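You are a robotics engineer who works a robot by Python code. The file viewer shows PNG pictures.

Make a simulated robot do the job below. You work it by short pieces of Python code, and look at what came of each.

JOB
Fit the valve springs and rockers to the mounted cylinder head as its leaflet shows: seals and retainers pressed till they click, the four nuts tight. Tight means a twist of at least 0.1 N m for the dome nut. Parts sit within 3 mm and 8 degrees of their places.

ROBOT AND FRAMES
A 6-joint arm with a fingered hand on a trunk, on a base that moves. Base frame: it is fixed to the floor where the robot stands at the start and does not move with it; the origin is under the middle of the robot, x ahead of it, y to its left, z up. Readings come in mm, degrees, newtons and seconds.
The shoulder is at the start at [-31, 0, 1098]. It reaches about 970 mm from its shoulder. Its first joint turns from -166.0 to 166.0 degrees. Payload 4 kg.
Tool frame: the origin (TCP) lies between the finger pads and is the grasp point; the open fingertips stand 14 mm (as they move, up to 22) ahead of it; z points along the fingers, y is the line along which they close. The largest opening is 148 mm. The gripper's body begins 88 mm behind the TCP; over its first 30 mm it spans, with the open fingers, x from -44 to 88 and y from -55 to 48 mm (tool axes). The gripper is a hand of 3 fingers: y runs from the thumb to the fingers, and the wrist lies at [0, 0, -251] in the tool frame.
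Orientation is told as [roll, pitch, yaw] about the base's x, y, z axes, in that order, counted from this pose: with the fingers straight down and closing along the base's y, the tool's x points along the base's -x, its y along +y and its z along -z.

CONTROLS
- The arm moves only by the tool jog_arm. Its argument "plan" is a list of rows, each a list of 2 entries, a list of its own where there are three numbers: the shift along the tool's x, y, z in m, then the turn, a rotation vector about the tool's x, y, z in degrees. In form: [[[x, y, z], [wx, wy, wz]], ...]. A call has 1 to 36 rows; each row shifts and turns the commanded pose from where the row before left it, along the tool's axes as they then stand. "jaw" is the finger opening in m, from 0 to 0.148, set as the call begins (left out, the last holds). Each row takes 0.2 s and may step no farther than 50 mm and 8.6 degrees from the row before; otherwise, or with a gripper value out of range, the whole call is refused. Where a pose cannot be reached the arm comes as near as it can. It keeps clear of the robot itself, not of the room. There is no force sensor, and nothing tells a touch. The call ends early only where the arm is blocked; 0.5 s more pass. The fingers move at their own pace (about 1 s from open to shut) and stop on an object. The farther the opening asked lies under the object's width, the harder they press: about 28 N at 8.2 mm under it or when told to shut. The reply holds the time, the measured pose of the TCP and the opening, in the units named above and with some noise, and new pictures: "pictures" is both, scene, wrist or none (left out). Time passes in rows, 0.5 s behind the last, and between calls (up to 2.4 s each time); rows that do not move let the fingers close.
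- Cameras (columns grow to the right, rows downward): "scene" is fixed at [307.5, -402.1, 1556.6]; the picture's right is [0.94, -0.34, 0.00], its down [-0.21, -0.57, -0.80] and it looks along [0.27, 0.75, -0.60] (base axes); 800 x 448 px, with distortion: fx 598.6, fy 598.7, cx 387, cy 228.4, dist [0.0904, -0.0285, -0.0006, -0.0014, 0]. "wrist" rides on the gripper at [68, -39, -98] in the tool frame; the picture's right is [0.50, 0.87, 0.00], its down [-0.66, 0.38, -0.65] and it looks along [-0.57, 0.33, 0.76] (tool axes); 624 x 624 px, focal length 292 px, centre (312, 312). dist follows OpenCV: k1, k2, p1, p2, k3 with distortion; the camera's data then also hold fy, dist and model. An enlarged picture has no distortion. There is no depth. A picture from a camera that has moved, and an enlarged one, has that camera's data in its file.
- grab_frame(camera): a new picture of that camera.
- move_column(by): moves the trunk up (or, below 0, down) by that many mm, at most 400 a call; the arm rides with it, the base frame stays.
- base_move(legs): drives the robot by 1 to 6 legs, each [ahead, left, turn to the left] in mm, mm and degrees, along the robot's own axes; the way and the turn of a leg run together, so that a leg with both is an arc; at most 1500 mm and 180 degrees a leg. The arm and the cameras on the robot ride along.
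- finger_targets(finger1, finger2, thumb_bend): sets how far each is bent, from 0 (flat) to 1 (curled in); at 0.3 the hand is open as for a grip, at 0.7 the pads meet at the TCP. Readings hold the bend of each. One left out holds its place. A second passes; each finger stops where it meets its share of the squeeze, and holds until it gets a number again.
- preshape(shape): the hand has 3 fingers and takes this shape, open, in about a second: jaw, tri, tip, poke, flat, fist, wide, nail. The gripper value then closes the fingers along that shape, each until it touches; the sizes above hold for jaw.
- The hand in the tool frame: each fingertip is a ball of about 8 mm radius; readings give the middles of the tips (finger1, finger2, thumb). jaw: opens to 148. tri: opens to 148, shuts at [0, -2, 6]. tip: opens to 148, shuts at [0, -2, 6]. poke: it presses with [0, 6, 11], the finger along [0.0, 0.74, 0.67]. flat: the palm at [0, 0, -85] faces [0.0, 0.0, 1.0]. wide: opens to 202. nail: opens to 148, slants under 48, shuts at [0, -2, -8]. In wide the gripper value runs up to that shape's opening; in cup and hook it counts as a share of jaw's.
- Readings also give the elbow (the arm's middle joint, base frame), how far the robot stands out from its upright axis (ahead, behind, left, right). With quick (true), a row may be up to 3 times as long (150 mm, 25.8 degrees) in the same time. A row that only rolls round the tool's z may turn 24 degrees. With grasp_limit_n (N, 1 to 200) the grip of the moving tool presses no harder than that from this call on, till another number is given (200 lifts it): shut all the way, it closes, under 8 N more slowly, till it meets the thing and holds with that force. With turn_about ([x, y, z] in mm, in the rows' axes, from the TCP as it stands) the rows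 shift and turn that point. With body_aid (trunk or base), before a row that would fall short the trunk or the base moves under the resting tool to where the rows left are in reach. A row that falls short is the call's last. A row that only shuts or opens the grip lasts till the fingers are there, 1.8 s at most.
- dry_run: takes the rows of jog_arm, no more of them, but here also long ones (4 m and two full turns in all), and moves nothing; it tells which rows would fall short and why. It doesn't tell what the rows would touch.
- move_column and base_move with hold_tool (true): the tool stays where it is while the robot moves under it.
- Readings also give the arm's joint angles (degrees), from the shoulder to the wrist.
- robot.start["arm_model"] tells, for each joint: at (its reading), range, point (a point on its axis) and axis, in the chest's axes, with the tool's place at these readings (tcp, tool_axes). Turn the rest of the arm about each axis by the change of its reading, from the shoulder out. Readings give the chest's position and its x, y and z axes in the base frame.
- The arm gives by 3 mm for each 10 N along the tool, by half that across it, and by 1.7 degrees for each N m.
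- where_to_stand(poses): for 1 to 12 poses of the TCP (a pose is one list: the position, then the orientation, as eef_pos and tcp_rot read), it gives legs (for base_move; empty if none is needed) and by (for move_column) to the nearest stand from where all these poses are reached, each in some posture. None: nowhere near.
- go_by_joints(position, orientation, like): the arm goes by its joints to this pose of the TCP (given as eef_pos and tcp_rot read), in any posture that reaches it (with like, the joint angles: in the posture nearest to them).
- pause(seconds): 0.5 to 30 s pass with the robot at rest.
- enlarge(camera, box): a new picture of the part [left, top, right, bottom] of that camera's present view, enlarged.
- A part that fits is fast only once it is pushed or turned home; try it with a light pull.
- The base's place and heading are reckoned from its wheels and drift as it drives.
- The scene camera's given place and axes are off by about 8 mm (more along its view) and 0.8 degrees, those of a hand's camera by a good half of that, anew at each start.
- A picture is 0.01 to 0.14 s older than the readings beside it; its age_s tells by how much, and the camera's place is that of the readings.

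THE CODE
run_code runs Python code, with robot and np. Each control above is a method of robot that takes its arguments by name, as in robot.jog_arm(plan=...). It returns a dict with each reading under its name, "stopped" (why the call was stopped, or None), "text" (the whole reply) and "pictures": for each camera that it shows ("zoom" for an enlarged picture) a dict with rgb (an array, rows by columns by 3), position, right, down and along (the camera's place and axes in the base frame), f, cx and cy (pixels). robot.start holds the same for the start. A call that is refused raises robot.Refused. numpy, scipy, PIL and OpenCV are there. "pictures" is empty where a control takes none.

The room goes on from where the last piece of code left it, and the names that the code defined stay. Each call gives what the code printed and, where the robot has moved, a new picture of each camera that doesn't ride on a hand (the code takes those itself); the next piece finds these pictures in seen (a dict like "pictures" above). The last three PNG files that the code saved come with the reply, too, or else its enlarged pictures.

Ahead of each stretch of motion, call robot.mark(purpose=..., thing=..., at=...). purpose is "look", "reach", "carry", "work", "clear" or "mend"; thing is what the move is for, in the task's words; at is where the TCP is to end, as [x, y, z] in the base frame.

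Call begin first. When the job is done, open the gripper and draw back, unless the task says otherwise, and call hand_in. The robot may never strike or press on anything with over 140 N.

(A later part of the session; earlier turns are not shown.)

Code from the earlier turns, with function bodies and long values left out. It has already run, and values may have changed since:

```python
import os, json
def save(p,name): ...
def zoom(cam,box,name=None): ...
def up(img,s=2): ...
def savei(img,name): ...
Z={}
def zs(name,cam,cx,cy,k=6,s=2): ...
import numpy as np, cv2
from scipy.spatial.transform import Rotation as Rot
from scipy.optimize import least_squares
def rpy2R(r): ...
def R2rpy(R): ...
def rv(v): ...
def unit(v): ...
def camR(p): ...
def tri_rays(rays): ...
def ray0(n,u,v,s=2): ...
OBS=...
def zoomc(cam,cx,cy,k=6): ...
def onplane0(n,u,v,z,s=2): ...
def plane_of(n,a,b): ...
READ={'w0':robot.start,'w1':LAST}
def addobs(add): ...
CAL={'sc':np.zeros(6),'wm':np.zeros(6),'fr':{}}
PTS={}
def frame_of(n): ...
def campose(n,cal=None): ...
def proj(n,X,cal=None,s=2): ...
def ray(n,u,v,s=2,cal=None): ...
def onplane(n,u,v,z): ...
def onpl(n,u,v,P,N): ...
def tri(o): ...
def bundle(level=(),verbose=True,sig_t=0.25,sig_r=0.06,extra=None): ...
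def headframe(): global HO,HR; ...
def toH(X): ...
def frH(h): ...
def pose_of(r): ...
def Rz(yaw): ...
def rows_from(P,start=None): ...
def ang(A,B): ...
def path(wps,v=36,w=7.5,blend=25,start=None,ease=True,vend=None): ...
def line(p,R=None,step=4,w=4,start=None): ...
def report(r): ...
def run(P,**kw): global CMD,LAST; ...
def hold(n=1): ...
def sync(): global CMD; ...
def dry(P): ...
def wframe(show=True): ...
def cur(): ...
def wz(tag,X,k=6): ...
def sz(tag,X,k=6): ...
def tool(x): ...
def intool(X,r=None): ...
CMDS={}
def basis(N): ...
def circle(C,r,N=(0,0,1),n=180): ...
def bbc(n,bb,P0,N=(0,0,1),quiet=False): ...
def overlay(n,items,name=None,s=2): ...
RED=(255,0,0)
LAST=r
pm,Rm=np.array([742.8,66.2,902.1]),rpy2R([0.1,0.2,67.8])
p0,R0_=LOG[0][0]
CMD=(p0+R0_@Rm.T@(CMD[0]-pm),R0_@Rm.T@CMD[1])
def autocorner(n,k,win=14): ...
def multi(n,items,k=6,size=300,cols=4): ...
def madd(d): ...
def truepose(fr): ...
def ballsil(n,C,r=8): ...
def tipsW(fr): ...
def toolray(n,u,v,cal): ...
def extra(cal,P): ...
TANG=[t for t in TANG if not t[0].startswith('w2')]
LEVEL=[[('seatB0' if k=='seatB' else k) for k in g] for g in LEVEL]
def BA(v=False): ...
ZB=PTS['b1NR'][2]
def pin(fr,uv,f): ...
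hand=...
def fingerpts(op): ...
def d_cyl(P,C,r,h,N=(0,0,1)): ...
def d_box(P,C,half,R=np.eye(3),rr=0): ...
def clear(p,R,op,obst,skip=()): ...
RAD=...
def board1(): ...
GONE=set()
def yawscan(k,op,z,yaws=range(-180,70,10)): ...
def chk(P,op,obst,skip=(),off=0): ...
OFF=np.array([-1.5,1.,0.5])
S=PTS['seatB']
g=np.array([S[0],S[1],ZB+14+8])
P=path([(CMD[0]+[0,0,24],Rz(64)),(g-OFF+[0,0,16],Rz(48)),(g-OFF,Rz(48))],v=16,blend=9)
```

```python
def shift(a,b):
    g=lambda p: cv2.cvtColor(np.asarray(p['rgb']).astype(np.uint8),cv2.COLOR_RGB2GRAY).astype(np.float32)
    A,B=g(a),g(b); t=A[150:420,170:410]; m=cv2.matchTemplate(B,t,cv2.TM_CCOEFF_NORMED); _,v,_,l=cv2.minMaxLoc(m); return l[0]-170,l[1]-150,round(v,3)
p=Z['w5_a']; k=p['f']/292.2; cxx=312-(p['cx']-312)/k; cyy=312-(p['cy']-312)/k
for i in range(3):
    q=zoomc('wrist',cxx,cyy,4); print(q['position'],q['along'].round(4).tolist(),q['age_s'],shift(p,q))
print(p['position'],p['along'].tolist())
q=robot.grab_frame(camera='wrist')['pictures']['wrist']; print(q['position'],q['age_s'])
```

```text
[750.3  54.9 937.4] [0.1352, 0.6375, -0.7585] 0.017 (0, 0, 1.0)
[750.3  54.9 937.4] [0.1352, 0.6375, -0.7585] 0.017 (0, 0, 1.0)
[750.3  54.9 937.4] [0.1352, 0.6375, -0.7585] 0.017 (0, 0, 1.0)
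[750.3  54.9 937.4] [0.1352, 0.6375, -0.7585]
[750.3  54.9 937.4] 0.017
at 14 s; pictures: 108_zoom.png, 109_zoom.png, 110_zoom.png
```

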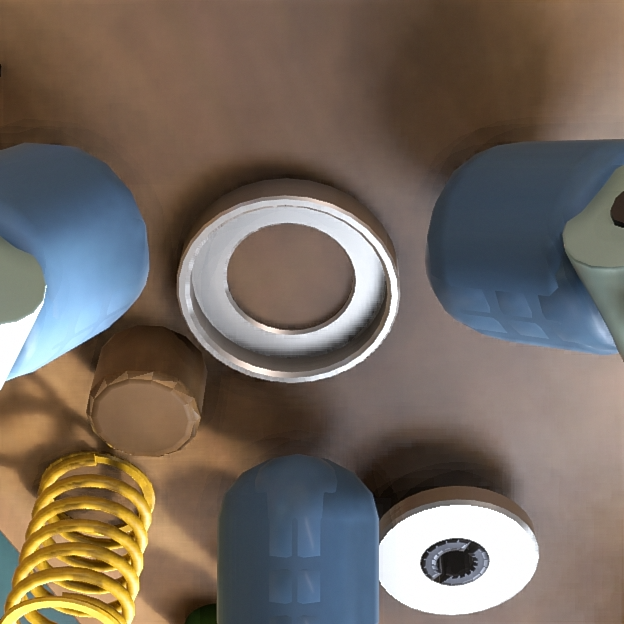

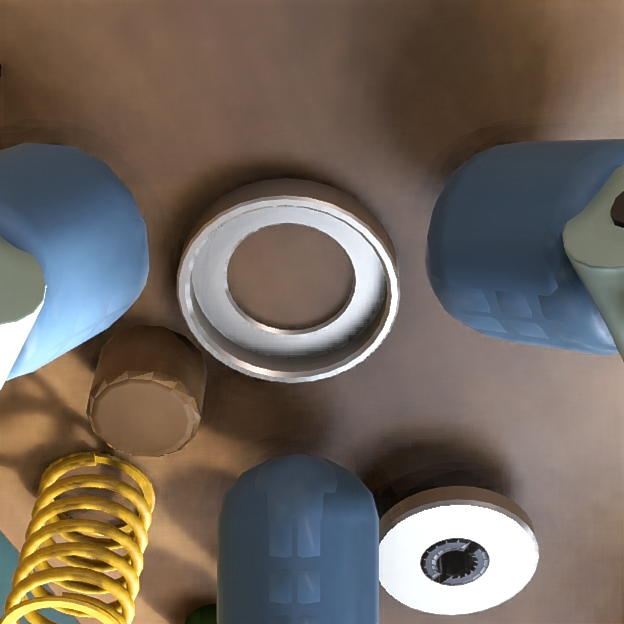

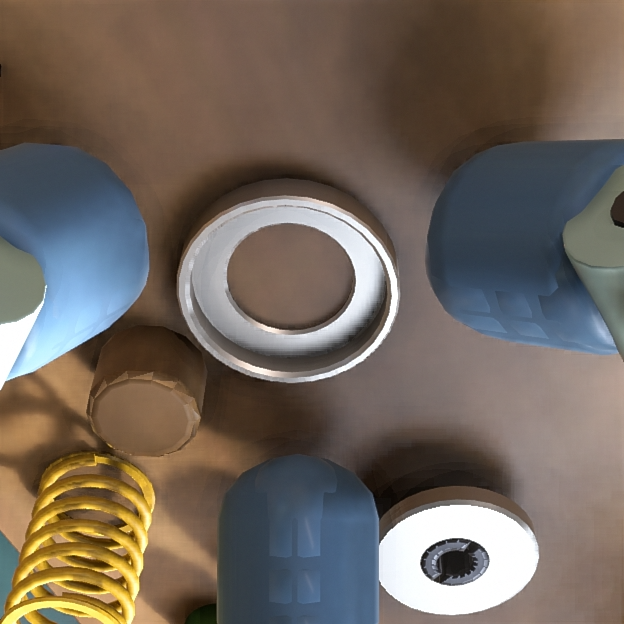

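```python
madd({'retA':(396,114),'peg2':(995,118)})
bb=multi.off['yelB']; OBS['yelB'][bb[0]]=(415+bb[1],414+bb[2]); t=multi.off['sealB']; OBS['b1FL'][t[0]]=(35+t[1],250+t[2])
MT=np.array([68,-39,-98.]); MR=np.array([[0.5,0.866,0],[-0.655,0.378,-0.654],[-0.567,0.327,0.756]]).T; U_,_,V_=np.linalg.svd(MR); MR=U_@V_
print(np.degrees(Rot.from_matrix(MR).as_rotvec()))
def toolray(n,u,v,cal=None):
    cal=cal or CAL; p=Z[n]; c=cal['wm']
    return MT+MR@c[3:], MR@rv(c[:3])@unit([(u/2-p['cx'])/p['f'],(v/2-p['cy'])/p['f'],1])
def truepose(fr):
    o,Rc=campose(fr); c=CAL['wm']; R=Rc@rv(c[:3]).T@MR.T
    return o-R@(MT+MR@c[3:]),R
TANG+=[('w2_b',(602,225),2,8.1),('w2_c',(20,165),0,8.1),('w4_a',(335,470),2,8.1),('w4_a',(871,465),0,8.1),('w4_a',(617,858),1,8.2),('w5_a',(298,525),2,8.1),('w5_a',(851,520),0,8.1),('w5_a',(595,908),1,8.2)]
def BA(v=False,st=1.2,sr=0.15): bundle(LEVEL,v,sig_t=st,sig_r=sr,extra=extra); headframe()
BA(); print(extra(CAL,None)*.3); ZB=PTS['b1NR'][2]; print(ZB,PTS['seatB'])
for f in ['w1','w2','w3','w4','w5']:
    p,R=truepose(f); q,Q=pose_of(READ[f]); print(f,'true',p,'true-read',p-q,np.degrees(Rot.from_matrix(R@Q.T).as_rotvec()),'true-cmd',(p-CMDS[f][0]) if f in CMDS else '')
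```

```text
[-37.   -21.37  57.35]
cost 85.3 n 202
sc [ 0.19  1.02 -0.9   2.97 -7.35  9.21] [0.11 0.16 0.13 2.34 2.26 1.82]
wm [ 0.05  0.38 -0.01  5.92 -0.24 -0.63] [0.08 0.12 0.14 0.3  0.33 0.75]
w0 [0.01 0.03 0.12 0.83 0.97 0.03]
w1 [-0.09 -0.03  0.07 -0.06  1.42 -0.64]
w2 [-0.02 -0.08 -0.03 -0.98 -1.26 -0.13]
w3 [-0.02  0.01  0.    0.67 -0.36 -0.27]
w4 [ 0.02  0.09  0.06  1.23 -0.57 -0.38]
w5 [ 0.04  0.01 -0.04 -0.95  0.86  1.25]
head [626.1  331.57 982.69] 8.57759392274955
[-0.33  0.08 -0.34  0.23  0.28  0.86  0.57  0.68  0.22 -0.17  0.05  0.13 -0.71 -0.03  0.    0.9 ]
819.0825723090081 [766.03 131.35 823.43]
w1 true [ 531.4    62.   1211.45] true-read [-0.   -0.3  -0.25] [-0.16  0.1  -0.09] true-cmd 
w2 true [744.49  63.6  901.63] true-read [ 1.69 -2.6  -0.47] [-0.06 -0.03 -0.09] true-cmd [-1.11 -0.9  -1.58]
w3 true [746.39  70.99 864.87] true-read [ 0.49 -1.31 -1.03] [ 0.08 -0.13 -0.01] true-cmd [ 2.54 -1.88  0.58]
w4 true [745.14  72.44 834.53] true-read [ 2.14 -1.56  0.63] [0.06 0.11 0.12] true-cmd [-0.16 -0.67  2.28]
w5 true [765.79 132.12 840.43] true-read [ 0.89 -1.88  0.73] [-0.18 -0.05 -0.08] true-cmd [-0.68 -0.21 -0.32]
at 14 s; pictures: none, as the robot has not moved
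```

```python
CMDS['w1']=pose_of(READ['w1'])
c3=CMDS['w3']; CMDS['w3']=(p0+R0_@Rm.T@(c3[0]-pm),R0_@Rm.T@c3[1])
def rebase(n):
    f=frame_of(n)
    if n[0]=='w' and f in CMDS:
        p,R=CMDS[f]; z=Z[n]; z.setdefault('orig',(z['position'],z['right'],z['down'],z['along'])); C=R@MR
        z['position']=p+R@MT; z['right'],z['down'],z['along']=C.T
for n in Z: rebase(n)
SIG={'w0':[.15,.15,.4,4,4,1],'w4':[.1,.1,.1,.7,.7,3]}
ba=open('ba.py').read().replace("(np.array([.08,.08,.4,4,4,.5]) if f=='w0' else np.array([sig_r]*3+[sig_t]*3))","np.array(SIG.get(f,[sig_r]*3+[sig_t]*3))").replace("CAL={'sc':np.zeros(6),'wm':np.zeros(6),'fr':{}}\nPTS={}\n","")
ba=ba.replace("def campose(n,cal=None):\n","def campose(n,cal=None):\n    if 'orig' not in Z[n]: rebase(n)\n").replace("    for f in frs: print(f,cal['fr'][f])","    for f in frs[-99 if verbose else 0:] if verbose else sorted(frs,key=lambda f:int(f[1:]))[-4:]: print(f,cal['fr'][f])")
open('ba2.py','w').write(ba); exec(ba)
def BA(v=False,st=.5,sr=0.08): bundle(LEVEL,v,sig_t=st,sig_r=sr,extra=extra); headframe()
BA(True); ZB=PTS['b1NR'][2]
```

```text
cost 98.6 n 202
sc [ 0.24  1.07 -0.9   2.81 -6.67  8.93] [0.11 0.14 0.11 1.97 1.77 1.77]
wm [ 0.11  0.34  0.05  5.99 -0.01 -0.29] [0.07 0.1  0.13 0.26 0.32 0.68]
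w0 [ 0.08 -0.02  0.17  1.26  1.36  0.32]
w1 [-0.05 -0.02 -0.04  0.07  0.03  0.  ]
w2 [-0.12  0.07 -0.28 -0.83 -0.25 -0.66]
w3 [ 0.15  0.07 -0.01  0.3  -0.03  0.02]
w4 [-0.12 -0.05  0.23  0.69  0.05  3.2 ]
w5 [ 0.   -0.06  0.1  -0.05  0.21  0.37]
studNR [595.67 286.79 983.6 ] [0.73 0.92 0.99] {}
studNL [583.85 365.85 983.59] [0.88 1.11 1.  ] {}
studFR [669.51 297.82 983.58] [0.8  0.93 0.99] {}
studFL [657.59 377.11 983.58] [0.96 1.12 0.99] {}
stemR [634.84 276.89 953.73] [0.77 0.97 1.09] {}
stemL [618.34 386.58 953.65] [1.07 1.55 1.4 ] {}
earNL [534.44 372.74 928.11] [1.08 1.97 1.71] {}
earNR [551.83 260.27 926.3 ] [0.65 0.93 1.09] {}
earFR [707.97 295.5  926.89] [0.87 0.98 1.07] {}
star [662.76 338.61 973.27] [0.97 1.21 1.16] {}
bossR [645.15 310.82 957.16] [0.83 1.02 1.06] {}
bossL [638.26 356.26 957.15] [0.93 1.13 1.07] {}
seatA [698.    61.92 823.91] [0.35 0.55 0.68] {}
blueA [651.53  72.8  850.16] [0.46 0.57 0.83] {}
blueB [641.26 117.86 850.17] [0.45 0.6  0.83] {}
yelA [688.8   94.58 846.55] [0.41 0.56 0.71] {}
yelB [801.49 161.63 846.54] [0.44 0.64 0.69] {}
retA [684.52 133.48 828.93] [0.35 0.54 0.66] {}
retB [753.79 176.45 828.99] [0.41 0.58 0.67] {}
sealA [810.96 122.32 828.55] [0.42 0.63 0.69] {}
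sealB [792.49 193.63 828.67] [0.47 0.64 0.68] {}
b1FL [808.34 220.53 819.69] [0.53 0.67 0.68] {}
peg1 [803.44  55.66 829.5 ] [0.41 0.6  0.73] {}
peg2 [795.53  98.92 829.46] [0.42 0.6  0.75] {}
peg3 [787.17 141.93 830.14] [0.4  0.6  0.68] {'w2_b': [-0.0, -3.0], 'w5_a': [0.0, 3.0]}
peg4 [779.04 185.41 830.09] [0.44 0.61 0.68] {}
b1NR [637.    -4.38 819.61] [0.46 0.59 0.67] {}
b1NL [602.28 181.7  819.65] [0.45 0.65 0.68] {}
b1FR [842.71  33.86 819.62] [0.49 0.64 0.69] {}
guideR [633.77 287.56 929.9 ] [1.   1.29 1.53] {'s0_head': [-3.0, 9.0], 'w1_head': [0.0, 5.0]}
stepR [632.41 291.07 921.23] [0.89 1.19 1.46] {'s0_head': [-1.0, 5.0], 'w0_head': [1.0, 4.0]}
padR [632.32 292.34 919.05] [0.82 1.08 1.26] {}
seatB0 [745.82  73.1  823.99] [0.35 0.55 0.69] {}
seatB [766.68 132.02 824.11] [0.37 0.62 0.72] {}
head [626.66 331.89 983.59] 8.55845299262843
at 14 s; pictures: none, as the robot has not moved
```

```python
S=PTS['seatB']; g=np.array([S[0],S[1]-.2,835.0])
robot.mark(purpose='reach',thing='spring seat',at=g.tolist())
run(line(g,step=3))
r=run(hold(1),jaw=0.0,grasp_limit_n=5); print(r['fingertips'])
robot.mark(purpose='carry',thing='spring seat',at=(g+[0,0,24]).tolist())
r=run(line(g+[0,0,24],step=8)); print(r['fingertips'])
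def tcp(x=(0,0,0)): return CMD[0]+CMD[1]@np.array(x,float)
wframe(False); wz('a',tcp([0,0,12]),5); sz('hand',tcp([0,0,10]),6)
```

```text
t 14.4 pos [766.1 133.2 835.8] rot [0.0, -0.1, 48.2] grip 35.7 | meas-cmd (tool) [-0.63  1.36 -0.8 ] [-0.  -0.1 -0.2] stopped None
t 15.9 pos [766.  132.9 836.2] rot [-0.1, -0.1, 48.2] grip 18.5 | meas-cmd (tool) [-0.34  1.23 -1.2 ] [ 0.1 -0.1 -0.2] stopped None
[[13.6, 7.6, 4.7], [-12.6, 7.1, 5.1], [0.4, -12.1, 4.5]]
t 16.8 pos [766.1 133.  858.6] rot [-0.1, -0.1, 48.2] grip 17.5 | meas-cmd (tool) [-0.48  1.22  0.4 ] [ 0.1 -0.1 -0.2] stopped None
[[14.0, 6.7, 4.9], [-12.4, 6.6, 5.2], [0.1, -13.9, 5.3]]
frame w6
s5_hand
at 17 s; pictures: scene, w6_a.png, s5_hand.png
```

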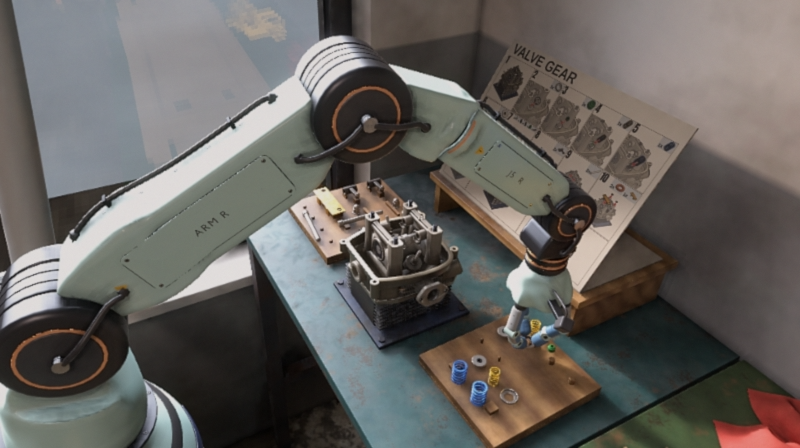

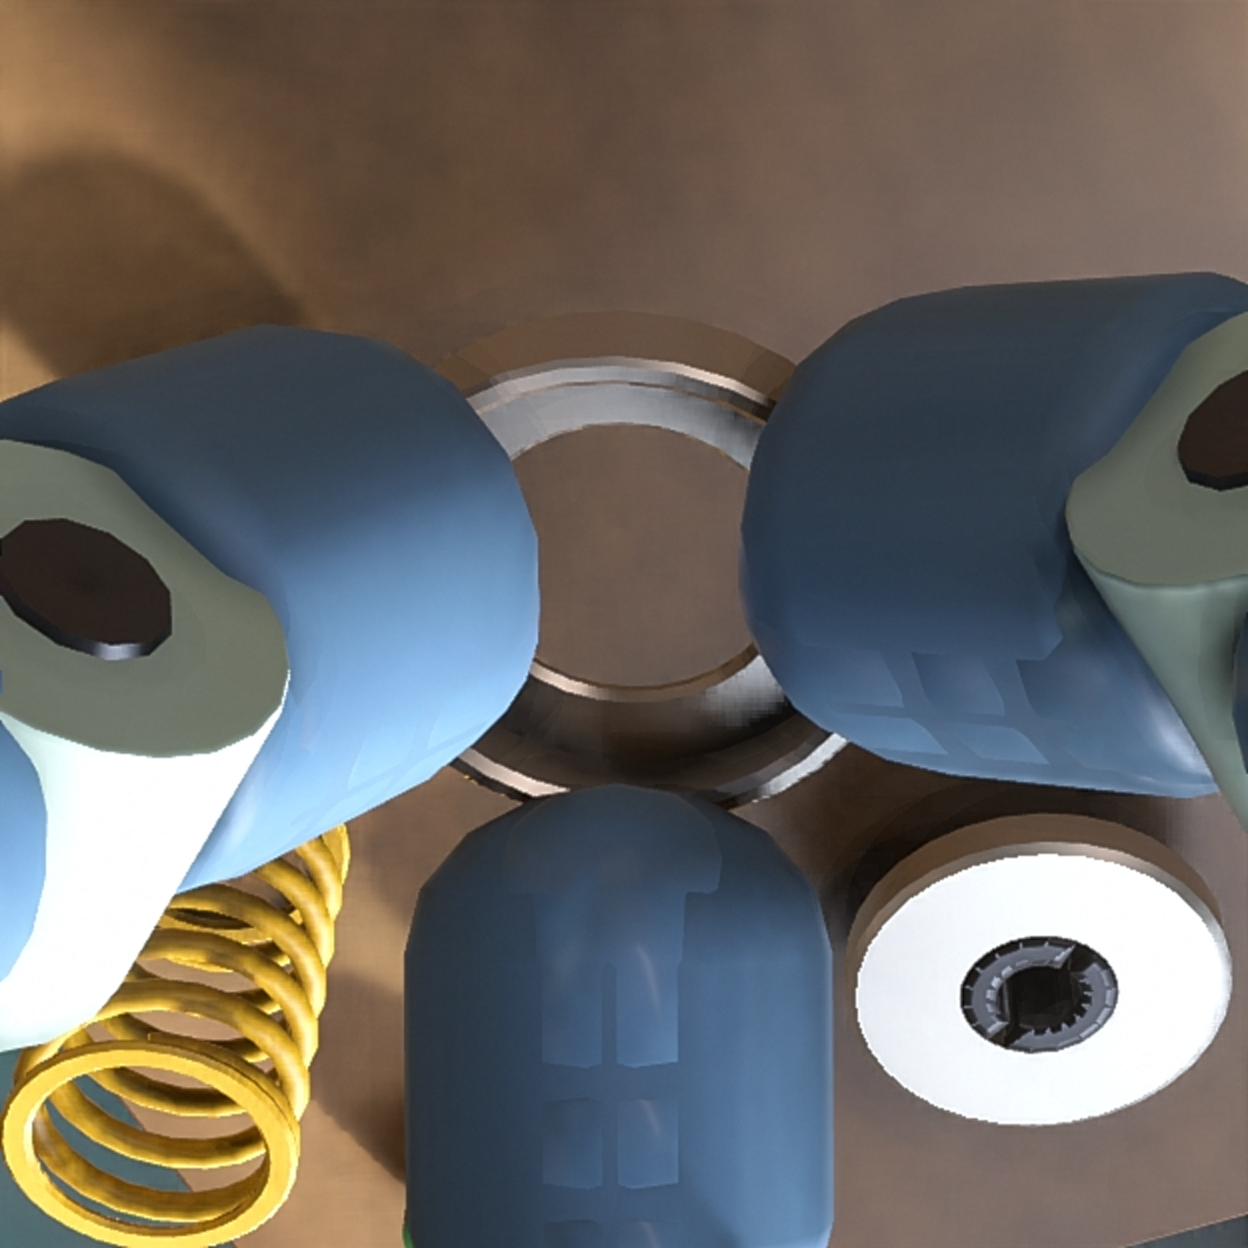

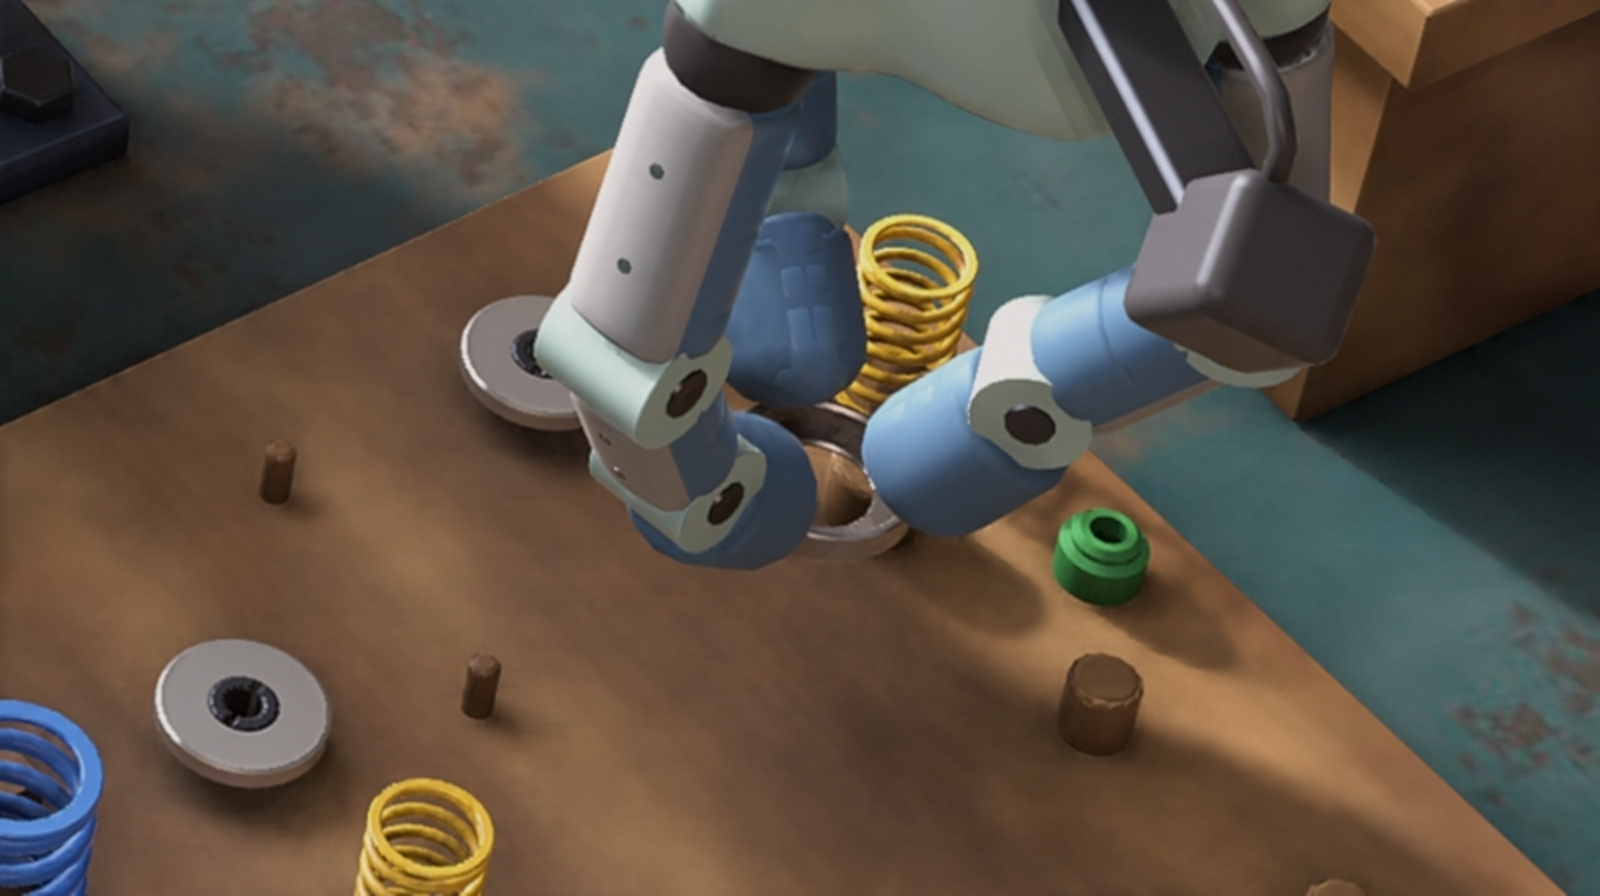

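```python
def fitcirc(obs,C0,N0,circs,freeN=True,prior=(3,3,3,5)):
    """obs: list of (pic,circle index,(u,v)); circs: list of (radius, height along N); fits centre and axis"""
    N0=unit(N0); a,b=basis(N0)
    def model(x): return C0+x[0]*a+x[1]*b+x[2]*N0, unit(N0+np.radians(x[3])*a+np.radians(x[4])*b)
    def f(x):
        C,N=model(x); r=[]
        for n,i,uv in obs:
            q=proj(n,circle(C+N*circs[i][1],circs[i][0],N,361)); d=q-np.array(uv); j=(d**2).sum(1)[:-1].argmin(); t=unit(q[j+1]-q[j-1 if j else -2]); r.append((d[j,0]*t[1]-d[j,1]*t[0])/1.5)
        return np.r_[r,x[0]/prior[0],x[1]/prior[1],x[2]/prior[2],x[3]/prior[3],x[4]/prior[3]]
    s=least_squares(f,np.zeros(5),diff_step=None); C,N=model(s.x); sd=np.sqrt(np.diag(np.linalg.inv(s.jac.T@s.jac)))
    print('res px',(s.fun[:-5]*1.5).round(0),'sd',sd); return C,N
def inhand(C,N,fr=None):
    p,R=truepose(fr or cur()); print('in hand',(C-p)@R,'axis',N@R,'tilt %.1f'%np.degrees(np.arccos(abs((N@R)[2])))); return (C-p)@R,N@R
print(bbc('w5_a',(450,713,446,669),PTS['seatB']-[0,0,3.3]))
addobs({'w6_a':{'retB':(1040,994),'yelB':bbc('w6_a',(3,299,1046,1250),PTS['yelB'])}})
BA()
SEAT=[(13.15,4.0),(13.15,0.2),(7.65,1.1)]
C,N=fitcirc([('w6_a',0,(620,358)),('w6_a',0,(500,383)),('w6_a',0,(750,387)),('w6_a',1,(620,310)),('w6_a',2,(625,423)),('w6_a',2,(530,450)),('w6_a',2,(735,458)),('w6_a',2,(625,701)),('w6_a',2,(540,676)),('w6_a',2,(750,657)),('w6_a',0,(490,787)),('w6_a',0,(800,780)),
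 ('s5_hand',1,(840,560)),('s5_hand',1,(890,548)),('s5_hand',0,(835,541)),('s5_hand',2,(835,529)),('s5_hand',2,(830,442))],tcp([0,0,15.5]),[0,0,1],SEAT)
HC,HN=inhand(C,N)
it=[(circle(C+N*h,r,N),RED) for r,h in SEAT]; a=overlay('w6_a',it); b=overlay('s5_hand',it); os.remove('w6_a.png'); os.remove('s5_hand.png')
savei(np.hstack([a[280:840,340:900],cv2.resize(b[340:620,690:970],None,fx=2,fy=2)]),'o.png')
```

```text
w5_a centre [766.71 132.17 820.81] dia 15.88 res [-0.4  0.4  0.5 -0.5]
(np.float64(581.6831886229847), np.float64(561.561590630453))
w6_a centre [800.05 160.72 846.54] dia 15.80 res [ 0.3 -0.3 -0.4  0.4]
cost 100.9 n 206
sc [ 0.22  1.03 -0.91  3.23 -6.63  8.77] [0.11 0.13 0.11 1.94 1.76 1.77]
wm [ 0.12  0.35  0.02  5.96  0.03 -0.17] [0.07 0.1  0.13 0.25 0.33 0.68]
w3 [ 0.14  0.08  0.    0.11 -0.11 -0.04]
w4 [-0.12 -0.03  0.24  0.5  -0.04  3.14]
w5 [ 0.   -0.04  0.11 -0.3   0.11  0.3 ]
w6 [ 0.02 -0.05 -0.02  0.77  0.32  0.25]
head [626.38 331.79 983.37] 8.586228334267902
res px [-1. -5. -4.  1.  5.  3.  4.  4.  3.  0. -3.  0.  0.  3.  1.  5.  3.] sd [0.25 0.09 0.36 0.37 0.45]
in hand [ 1.03 -0.37 16.04] axis [-0.02  0.01 -1.  ] tilt 1.4
at 17 s; pictures: o.png
```

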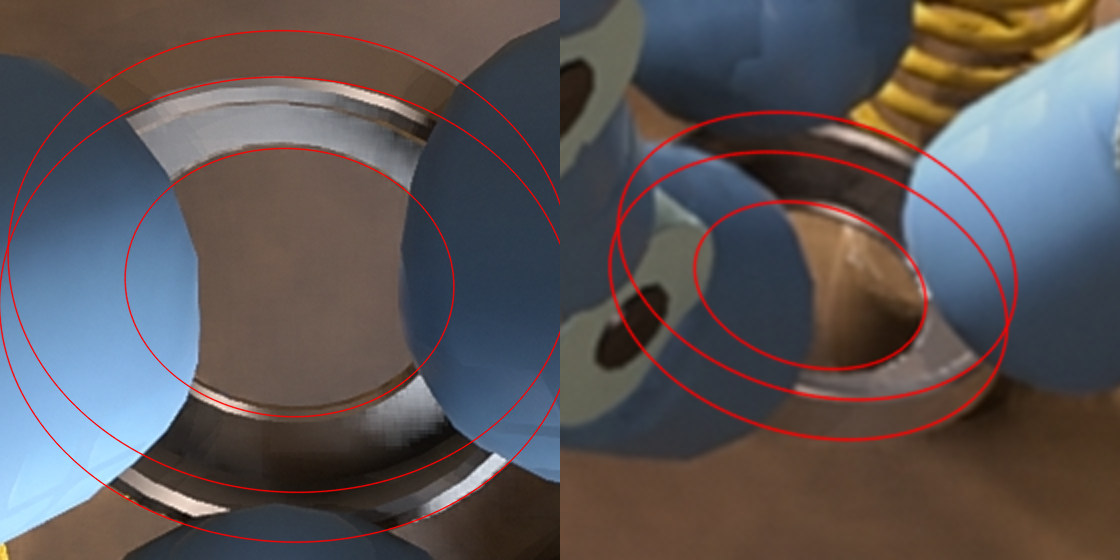

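```python
TILT={'R':24.,'L':24.}
def vaxis(s): t=np.radians(TILT[s]); return HR@np.array([0,(-1 if s=='R' else 1)*np.sin(t),np.cos(t)])
def vrot(s,yaw=None,tilt=None):
    t=TILT[s] if tilt is None else tilt
    if yaw is None: yaw=60 if s=='R' else -120
    return HR@rv([t if s=='R' else -t,0,0])@Rz(yaw)
def headobs():
    o={}; H=lambda f:(lambda P:f(toH(P)))
    for su in (1,-1):
        for sv in (1,-1):
            nm=('F' if su>0 else 'N')+('L' if sv>0 else 'R')
            o['tower'+nm]=H(lambda P,su=su,sv=sv:d_box(P,[37.3*su,40*sv,-51],[6,6,35.5],rr=4.7))
            o['stud'+nm]=H(lambda P,su=su,sv=sv:d_cyl(P,[37.3*su,40*sv,-12],3.8,12))
            o['boss'+nm]=H(lambda P,su=su,sv=sv:d_cyl(P,[15*su,23*sv,-26.2],8.7,16,[su,0,0]))
        o['wall%d'%su]=H(lambda P,su=su:d_box(P,[37.3*su,0,-51],[6,40,39]))
    o['cam']=H(lambda P:d_cyl(P,[-30,0,-50],10,60,[1,0,0]))
    return o
A=vaxis('R'); Rv=vrot('R'); g=PTS['stemR']+A*18-Rv@HC
P=path([(CMD[0]+[-10,5,40],Rz(50)),(g+A*22+[15,-25,-5],vrot('R',tilt=20)),(g+A*12,Rv),(g,Rv)],v=30,blend=20)
GONE.add('seatB'); chk(P,13,{**headobs(),**board1()}); dry(P)
robot.mark(purpose='carry',thing='spring seat',at=g.tolist())
r=run(P); print(r['fingertips'],r['joint angles'])
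wframe(); wz('a',PTS['stemR']-A*8,3.2); sz('v',PTS['stemR']-A*5,6)
```

```text
rows 10 least clearance (19.3, 'yelB:f1.0', 0)
every row is in reach
t 19.9 pos [635.8 263.8 985.4] rot [12.4, -20.3, 66.1] grip 17.5 | meas-cmd (tool) [ 0.48  0.8  -0.37] [0.22 0.28 0.25] stopped None
[[14.0, 6.5, 3.5], [-12.4, 6.6, 5.2], [0.1, -13.9, 5.3]] [-3.8, 18.3, 0.0, 104.1, 28.8, 54.3, -172.6]
frame w7
s6_v
at 20 s; pictures: scene, w7.png, w7_a.png, s6_v.png
```

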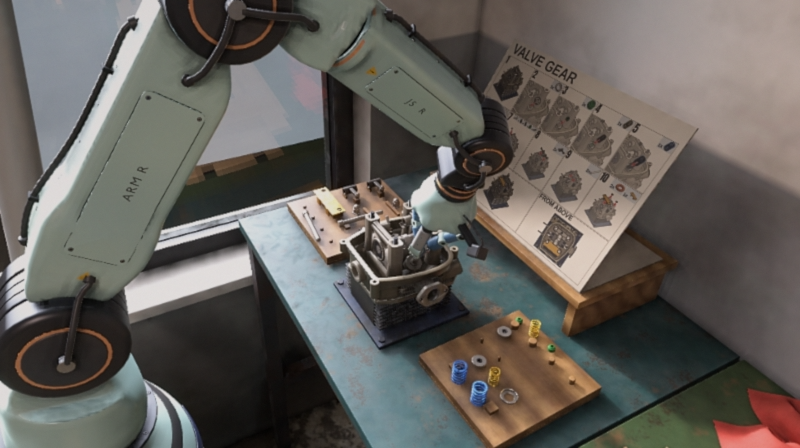

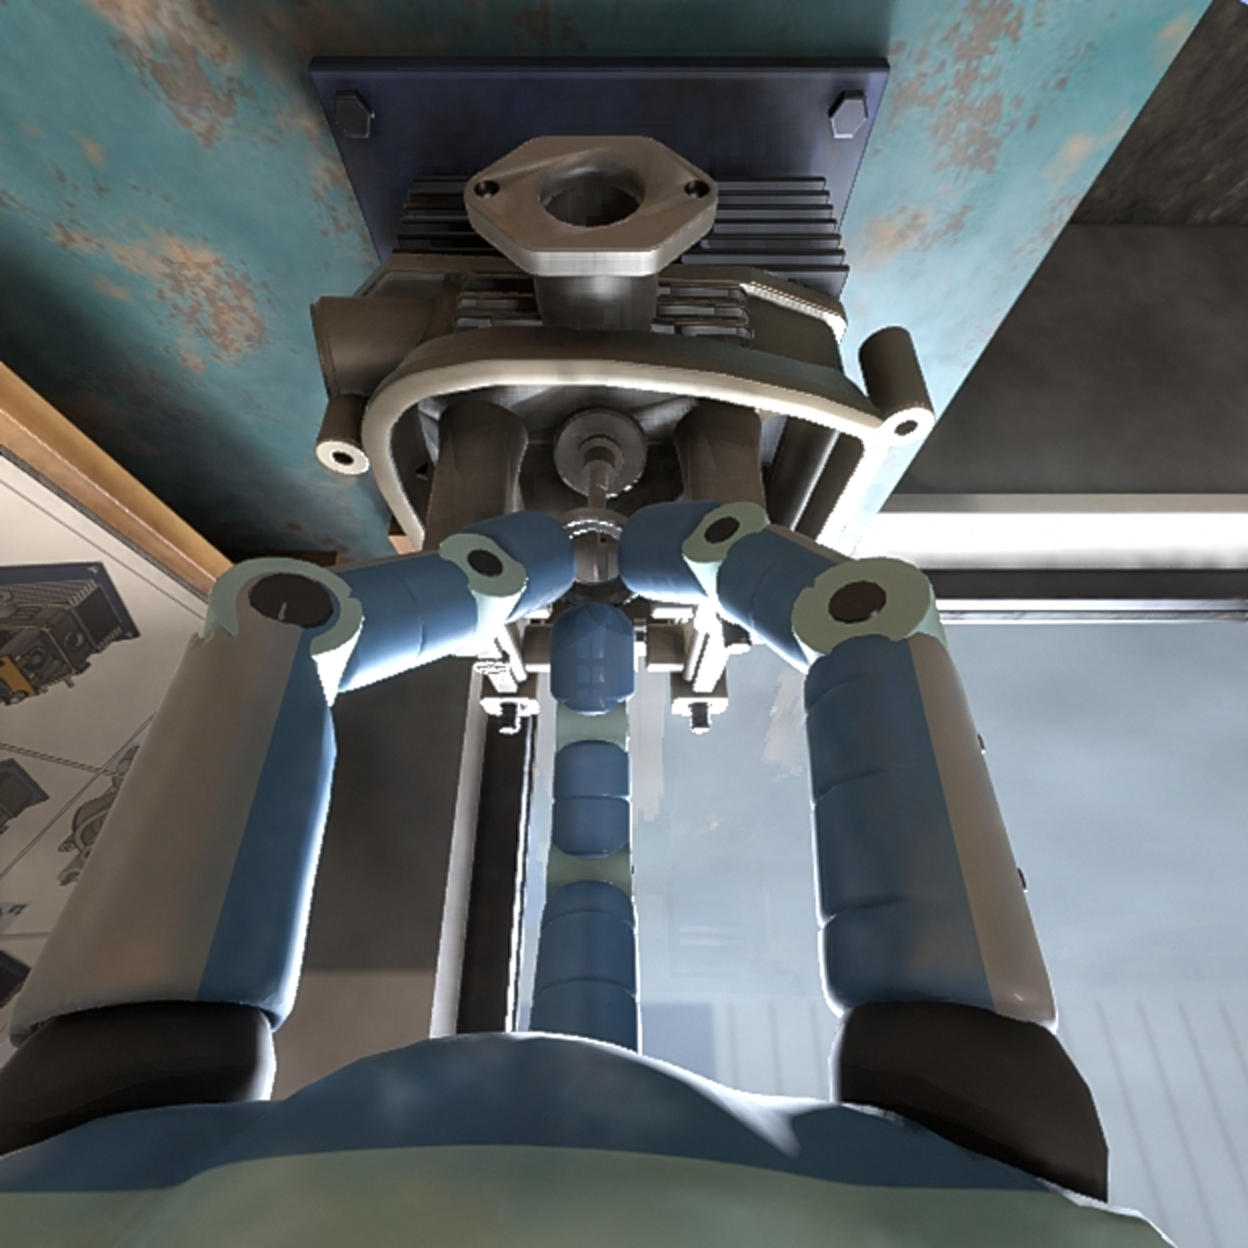

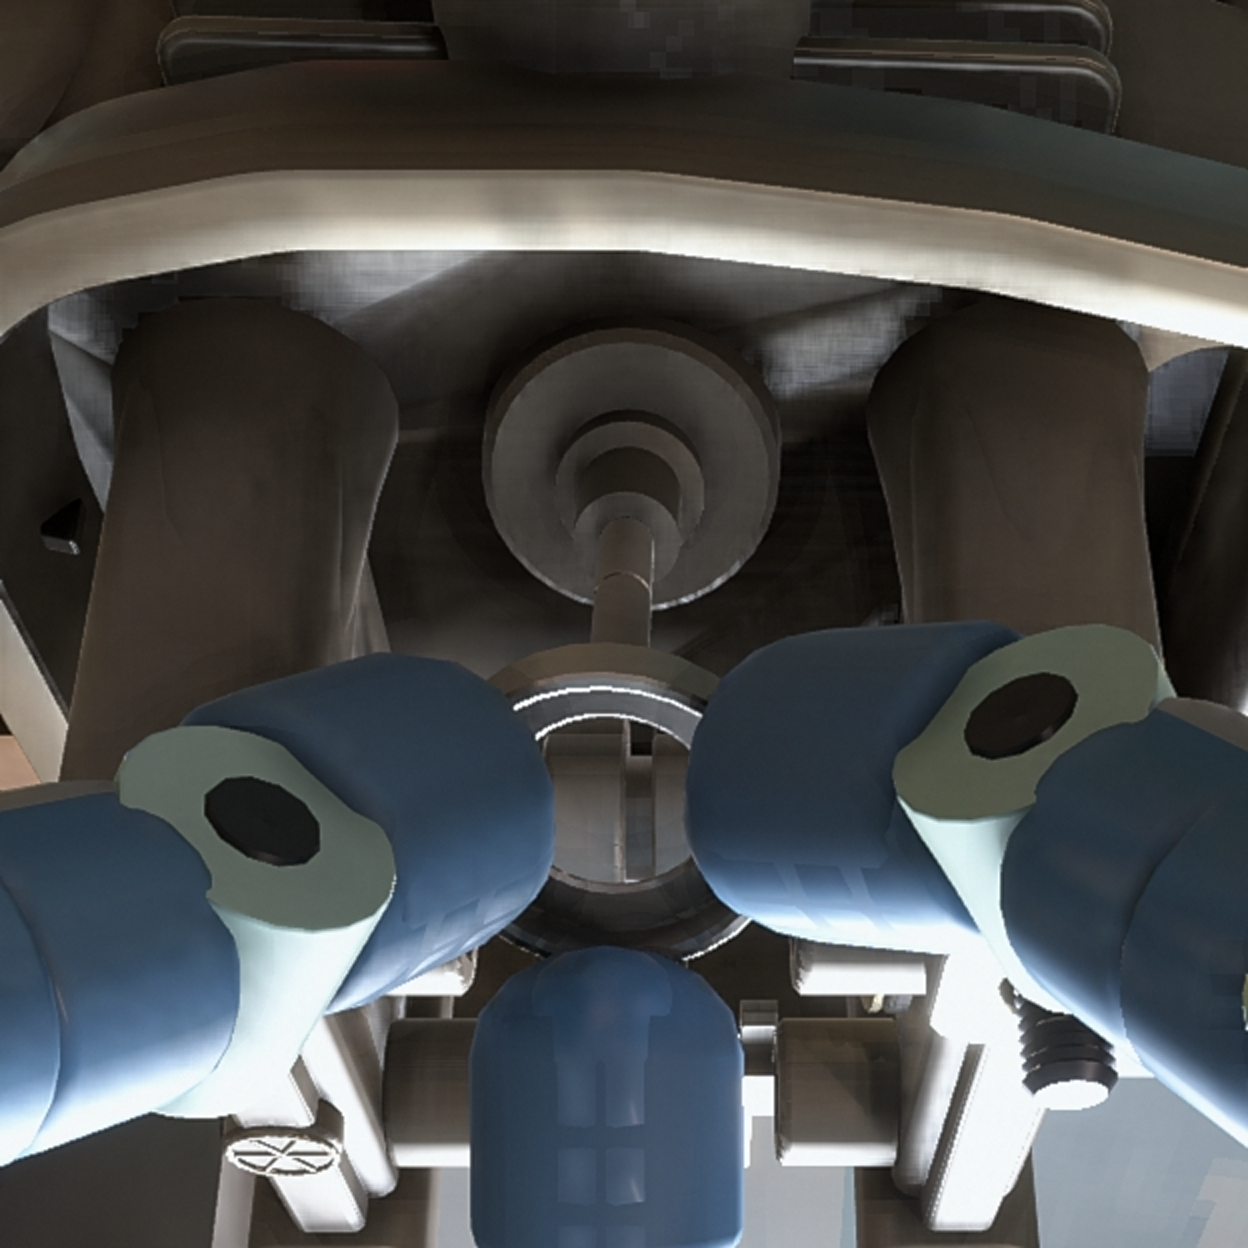

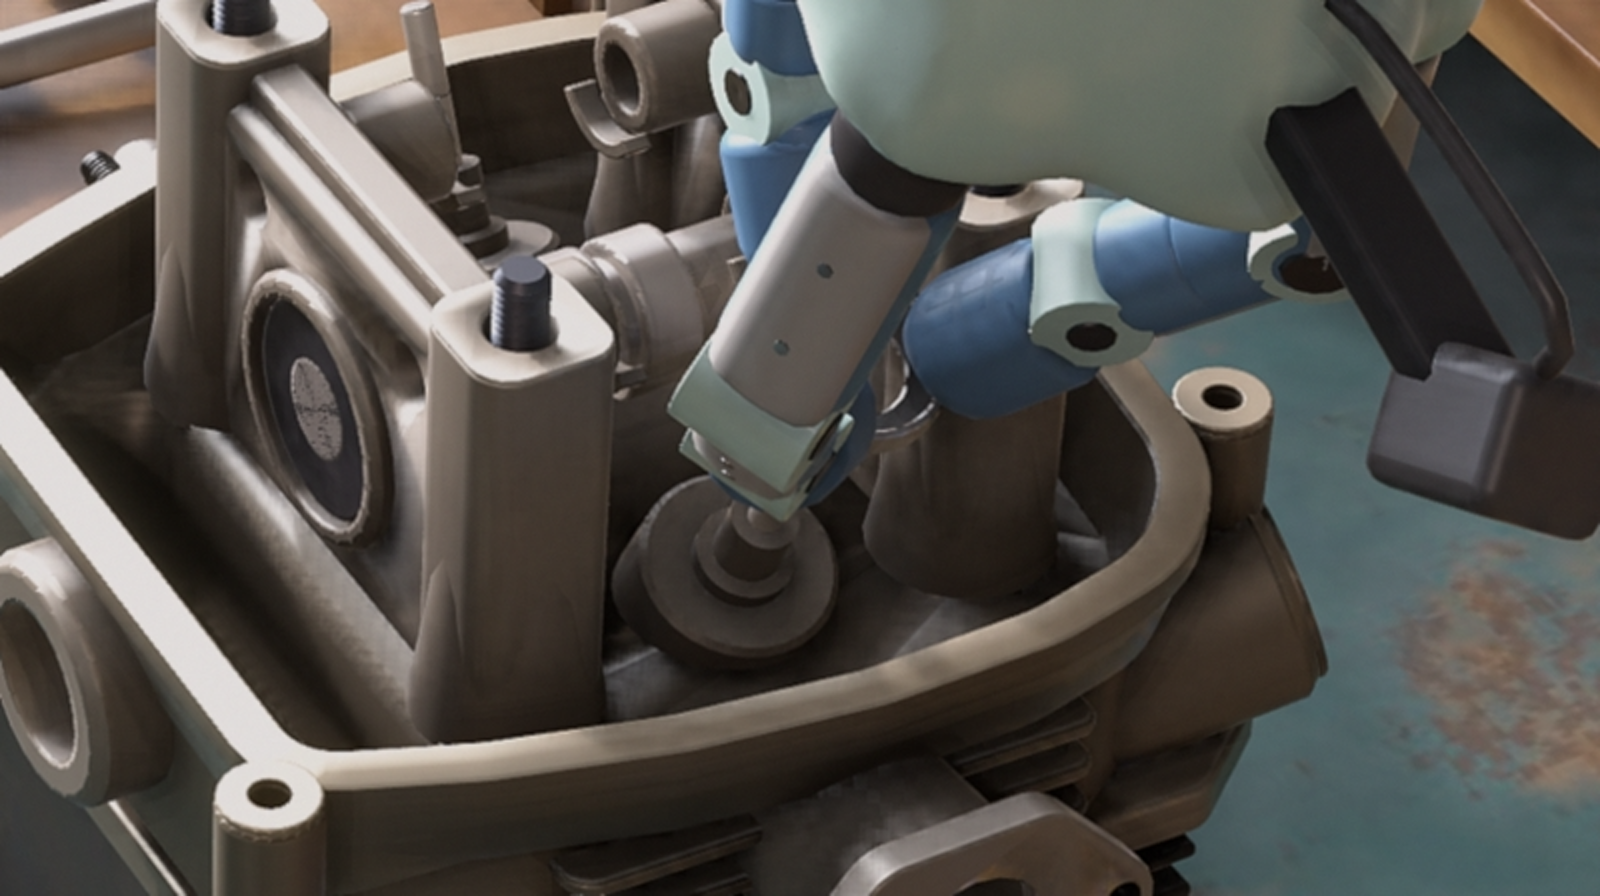

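```python
print([l for l in LAST['text'].split('\n') if 'joints allow' in l])
multi('wrist',[(k,PTS[k]) for k in ['earNR','earFR','star','studNL','studFL','studNR','stemL','guideR']])
wz('v',PTS['stepR'],6)
```

```text
["joints allow a turn about the tool's z of: [340.0, 0.0]"]
at 20 s; pictures: multi.png, w7_v.png
```

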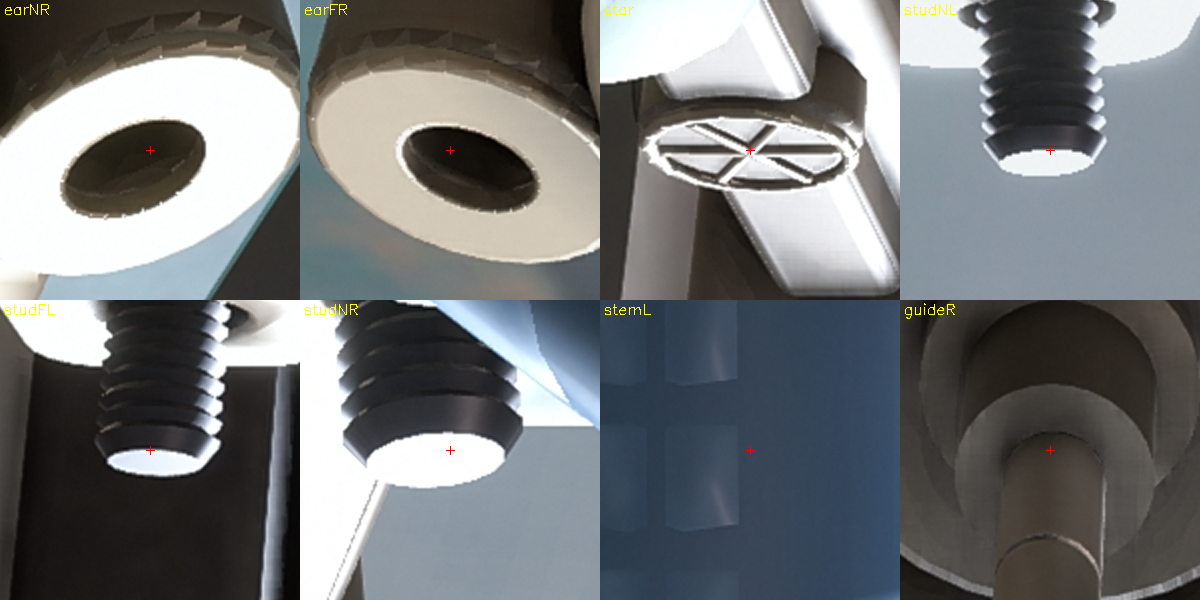

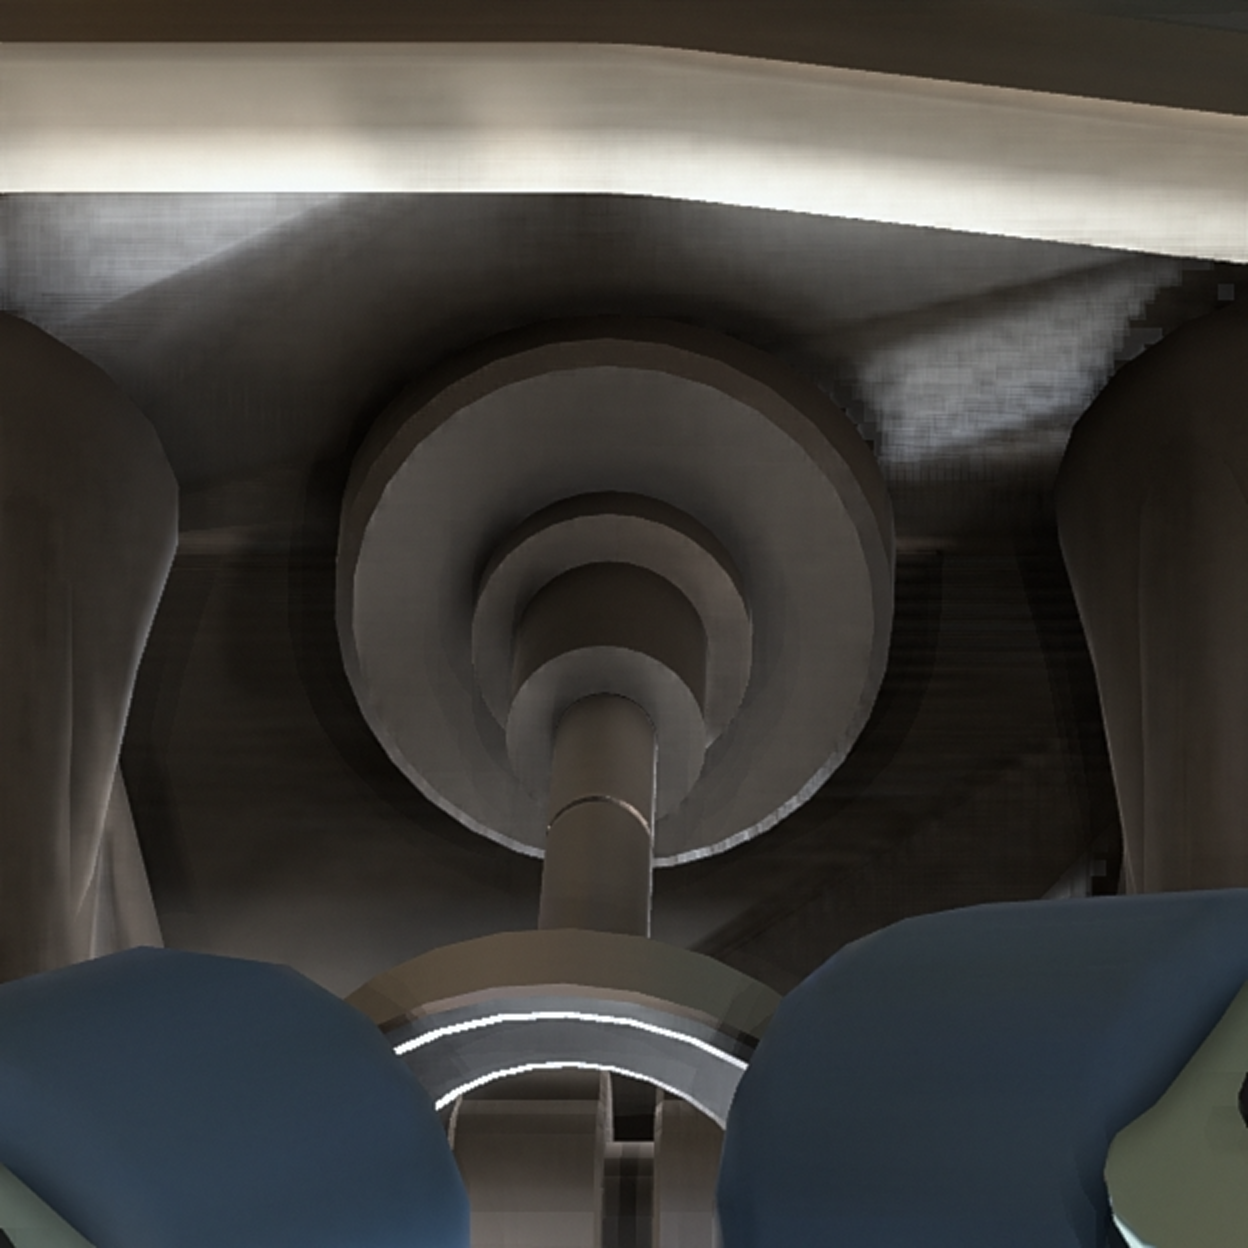

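```python
madd({'earNR':(134,168),'earFR':(468,167),'star':(750,154),'studNL':(1044,163),'studFL':(154,462),'studNR':(435,460)})
for k in ['guideR','stepR','padR']: OBS[k]={}
A=vaxis('R')
OBS['padR']={'w7_v':bbc('w7_v',(353,875,366,857),PTS['padR'],A),'w1_head':bbc('w1_head',(338,487,503,642),PTS['padR'],A),'s0_head':bbc('s0_head',(872,1059,568,737),PTS['padR'],A)}
OBS['stepR']={'w7_v':bbc('w7_v',(472,752,514,None),PTS['stepR'],A),'s0_head':bbc('s0_head',(921,1023,None,688),PTS['stepR'],A)}
OBS['guideR']={'w7_v':bbc('w7_v',(506,707,646,None),PTS['guideR'],A),'s6_v':bbc('s6_v',(732,797,None,549),PTS['guideR'],A)}
BA(True)
for k in ['studNR','studNL','studFR','studFL','stemR','stemL','guideR','stepR','padR','bossR','bossL','earNL','earNR','earFR','star']: print(k,toH(PTS[k]))
d=toH(PTS['stemR'])-toH(PTS['padR']); print(np.degrees(np.arctan2(-d[1],d[2])),np.linalg.norm(d))
```

```text
w7_v centre [632.38 293.06 919.22] dia 26.70 res [ 0.6 -0.6 -0.6  0.7]
w1_head centre [632.2  292.55 919.01] dia 26.40 res [-1.7  1.7  1.9 -2. ]
s0_head centre [632.4  292.37 918.92] dia 26.82 res [ 0.6 -0.6 -0.6  0.6]
w7_v centre [632.55 292.26 921.6 ] dia 14.23 res [-0. -0.  0.]
s0_head centre [632.94 291.65 921.31] dia 14.69 res [ 0.  0. -0.]
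w7_v centre [633.11 288.79 930.33] dia 9.82 res [0. 0. 0.]
s6_v centre [633.6  287.48 929.72] dia 9.30 res [-0. -0.  0.]
cost 82.3 n 214
sc [ 0.2   0.95 -0.9   4.54 -7.11  9.38] [0.1  0.12 0.09 1.75 1.67 1.54]
wm [ 0.2   0.36 -0.02  5.97  0.28 -0.34] [0.06 0.09 0.1  0.23 0.32 0.58]
w0 [ 0.1  -0.07  0.2   1.18  0.97  0.4 ]
w1 [-0.03 -0.01 -0.03  0.19  0.08  0.21]
w2 [-0.1   0.1  -0.26 -1.04 -0.24 -0.76]
w3 [ 0.18  0.1   0.01  0.05 -0.08 -0.1 ]
w4 [-0.09 -0.01  0.24  0.44 -0.04  3.06]
w5 [ 0.02 -0.05  0.12 -0.4   0.17  0.23]
w6 [ 0.03 -0.05 -0.02  0.67  0.4   0.24]
w7 [-0.11 -0.06 -0.01  0.05 -0.31 -0.15]
studNR [595.81 287.5  982.91] [0.43 0.58 0.61] {}
studNL [583.74 366.5  983.07] [0.54 0.69 0.64] {}
studFR [669.42 298.29 983.05] [0.48 0.63 0.64] {}
studFL [657.2  377.47 983.19] [0.56 0.73 0.64] {}
stemR [634.69 277.24 953.24] [0.58 0.85 0.92] {}
stemL [618.08 387.15 952.99] [0.79 1.33 1.18] {}
earNL [534.28 373.61 927.19] [0.84 1.74 1.49] {}
earNR [551.74 260.74 925.48] [0.41 0.58 0.67] {}
earFR [707.21 295.28 926.92] [0.56 0.83 0.82] {}
star [662.79 339.49 972.27] [0.5  0.7  0.64] {}
bossR [645.03 311.31 956.54] [0.61 0.87 0.87] {}
bossL [638.06 356.79 956.53] [0.68 0.98 0.88] {}
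seatA [697.71  61.83 823.97] [0.33 0.51 0.63] {}
blueA [651.32  72.72 850.14] [0.43 0.53 0.76] {}
blueB [640.98 117.77 850.14] [0.41 0.55 0.76] {}
yelA [688.54  94.54 846.52] [0.38 0.53 0.66] {}
yelB [801.03 161.66 846.5 ] [0.38 0.6  0.64] {}
retA [684.12 133.37 828.9 ] [0.3  0.51 0.6 ] {}
retB [753.32 176.42 828.93] [0.33 0.55 0.61] {}
sealA [810.57 122.41 828.51] [0.38 0.58 0.63] {}
sealB [791.99 193.65 828.6 ] [0.38 0.61 0.62] {}
b1FL [807.78 220.5  819.63] [0.43 0.63 0.62] {}
peg1 [803.17  55.77 829.47] [0.39 0.55 0.68] {}
peg2 [795.2   98.99 829.42] [0.4  0.55 0.7 ] {}
peg3 [786.76 141.98 830.09] [0.34 0.56 0.62] {'w2_b': [-0.0, -3.0], 'w5_a': [0.0, 3.0]}
peg4 [778.55 185.42 830.02] [0.36 0.58 0.62] {}
b1NR [636.75  -4.55 819.63] [0.42 0.53 0.62] {}
b1NL [601.84 181.46 819.59] [0.37 0.58 0.62] {}
b1FR [842.51  34.   819.59] [0.47 0.57 0.64] {}
guideR [633.41 287.46 930.47] [0.41 0.74 0.76] {}
stepR [632.81 291.55 921.26] [0.42 0.75 0.78] {}
padR [632.56 293.19 918.12] [0.42 0.68 0.73] {}
seatB0 [745.5   73.07 824.03] [0.32 0.51 0.64] {}
seatB [766.28 132.03 824.08] [0.33 0.59 0.67] {}
head [626.54 332.44 983.06] 8.574078274230818
studNR [-37.09 -39.86  -0.15]
studNL [-37.25  40.06   0.02]
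studFR [ 37.31 -40.16  -0.  ]
studFL [37.03 39.96  0.14]
stemR [ -0.17 -55.8  -29.81]
stemL [ -0.21  55.35 -30.06]
guideR [  0.09 -45.51 -52.59]
stepR [  0.11 -41.37 -61.8 ]
padR [  0.1  -39.71 -64.94]
bossR [ 15.13 -23.65 -26.51]
bossL [ 15.02  22.36 -26.52]
earNL [-85.09  54.46 -55.87]
earNR [-84.65 -59.75 -57.57]
earFR [ 74.23 -48.77 -56.14]
star [ 36.89   1.57 -10.79]
24.61403614139254 38.640683043874
at 20 s; pictures: none, as the robot has not moved
```

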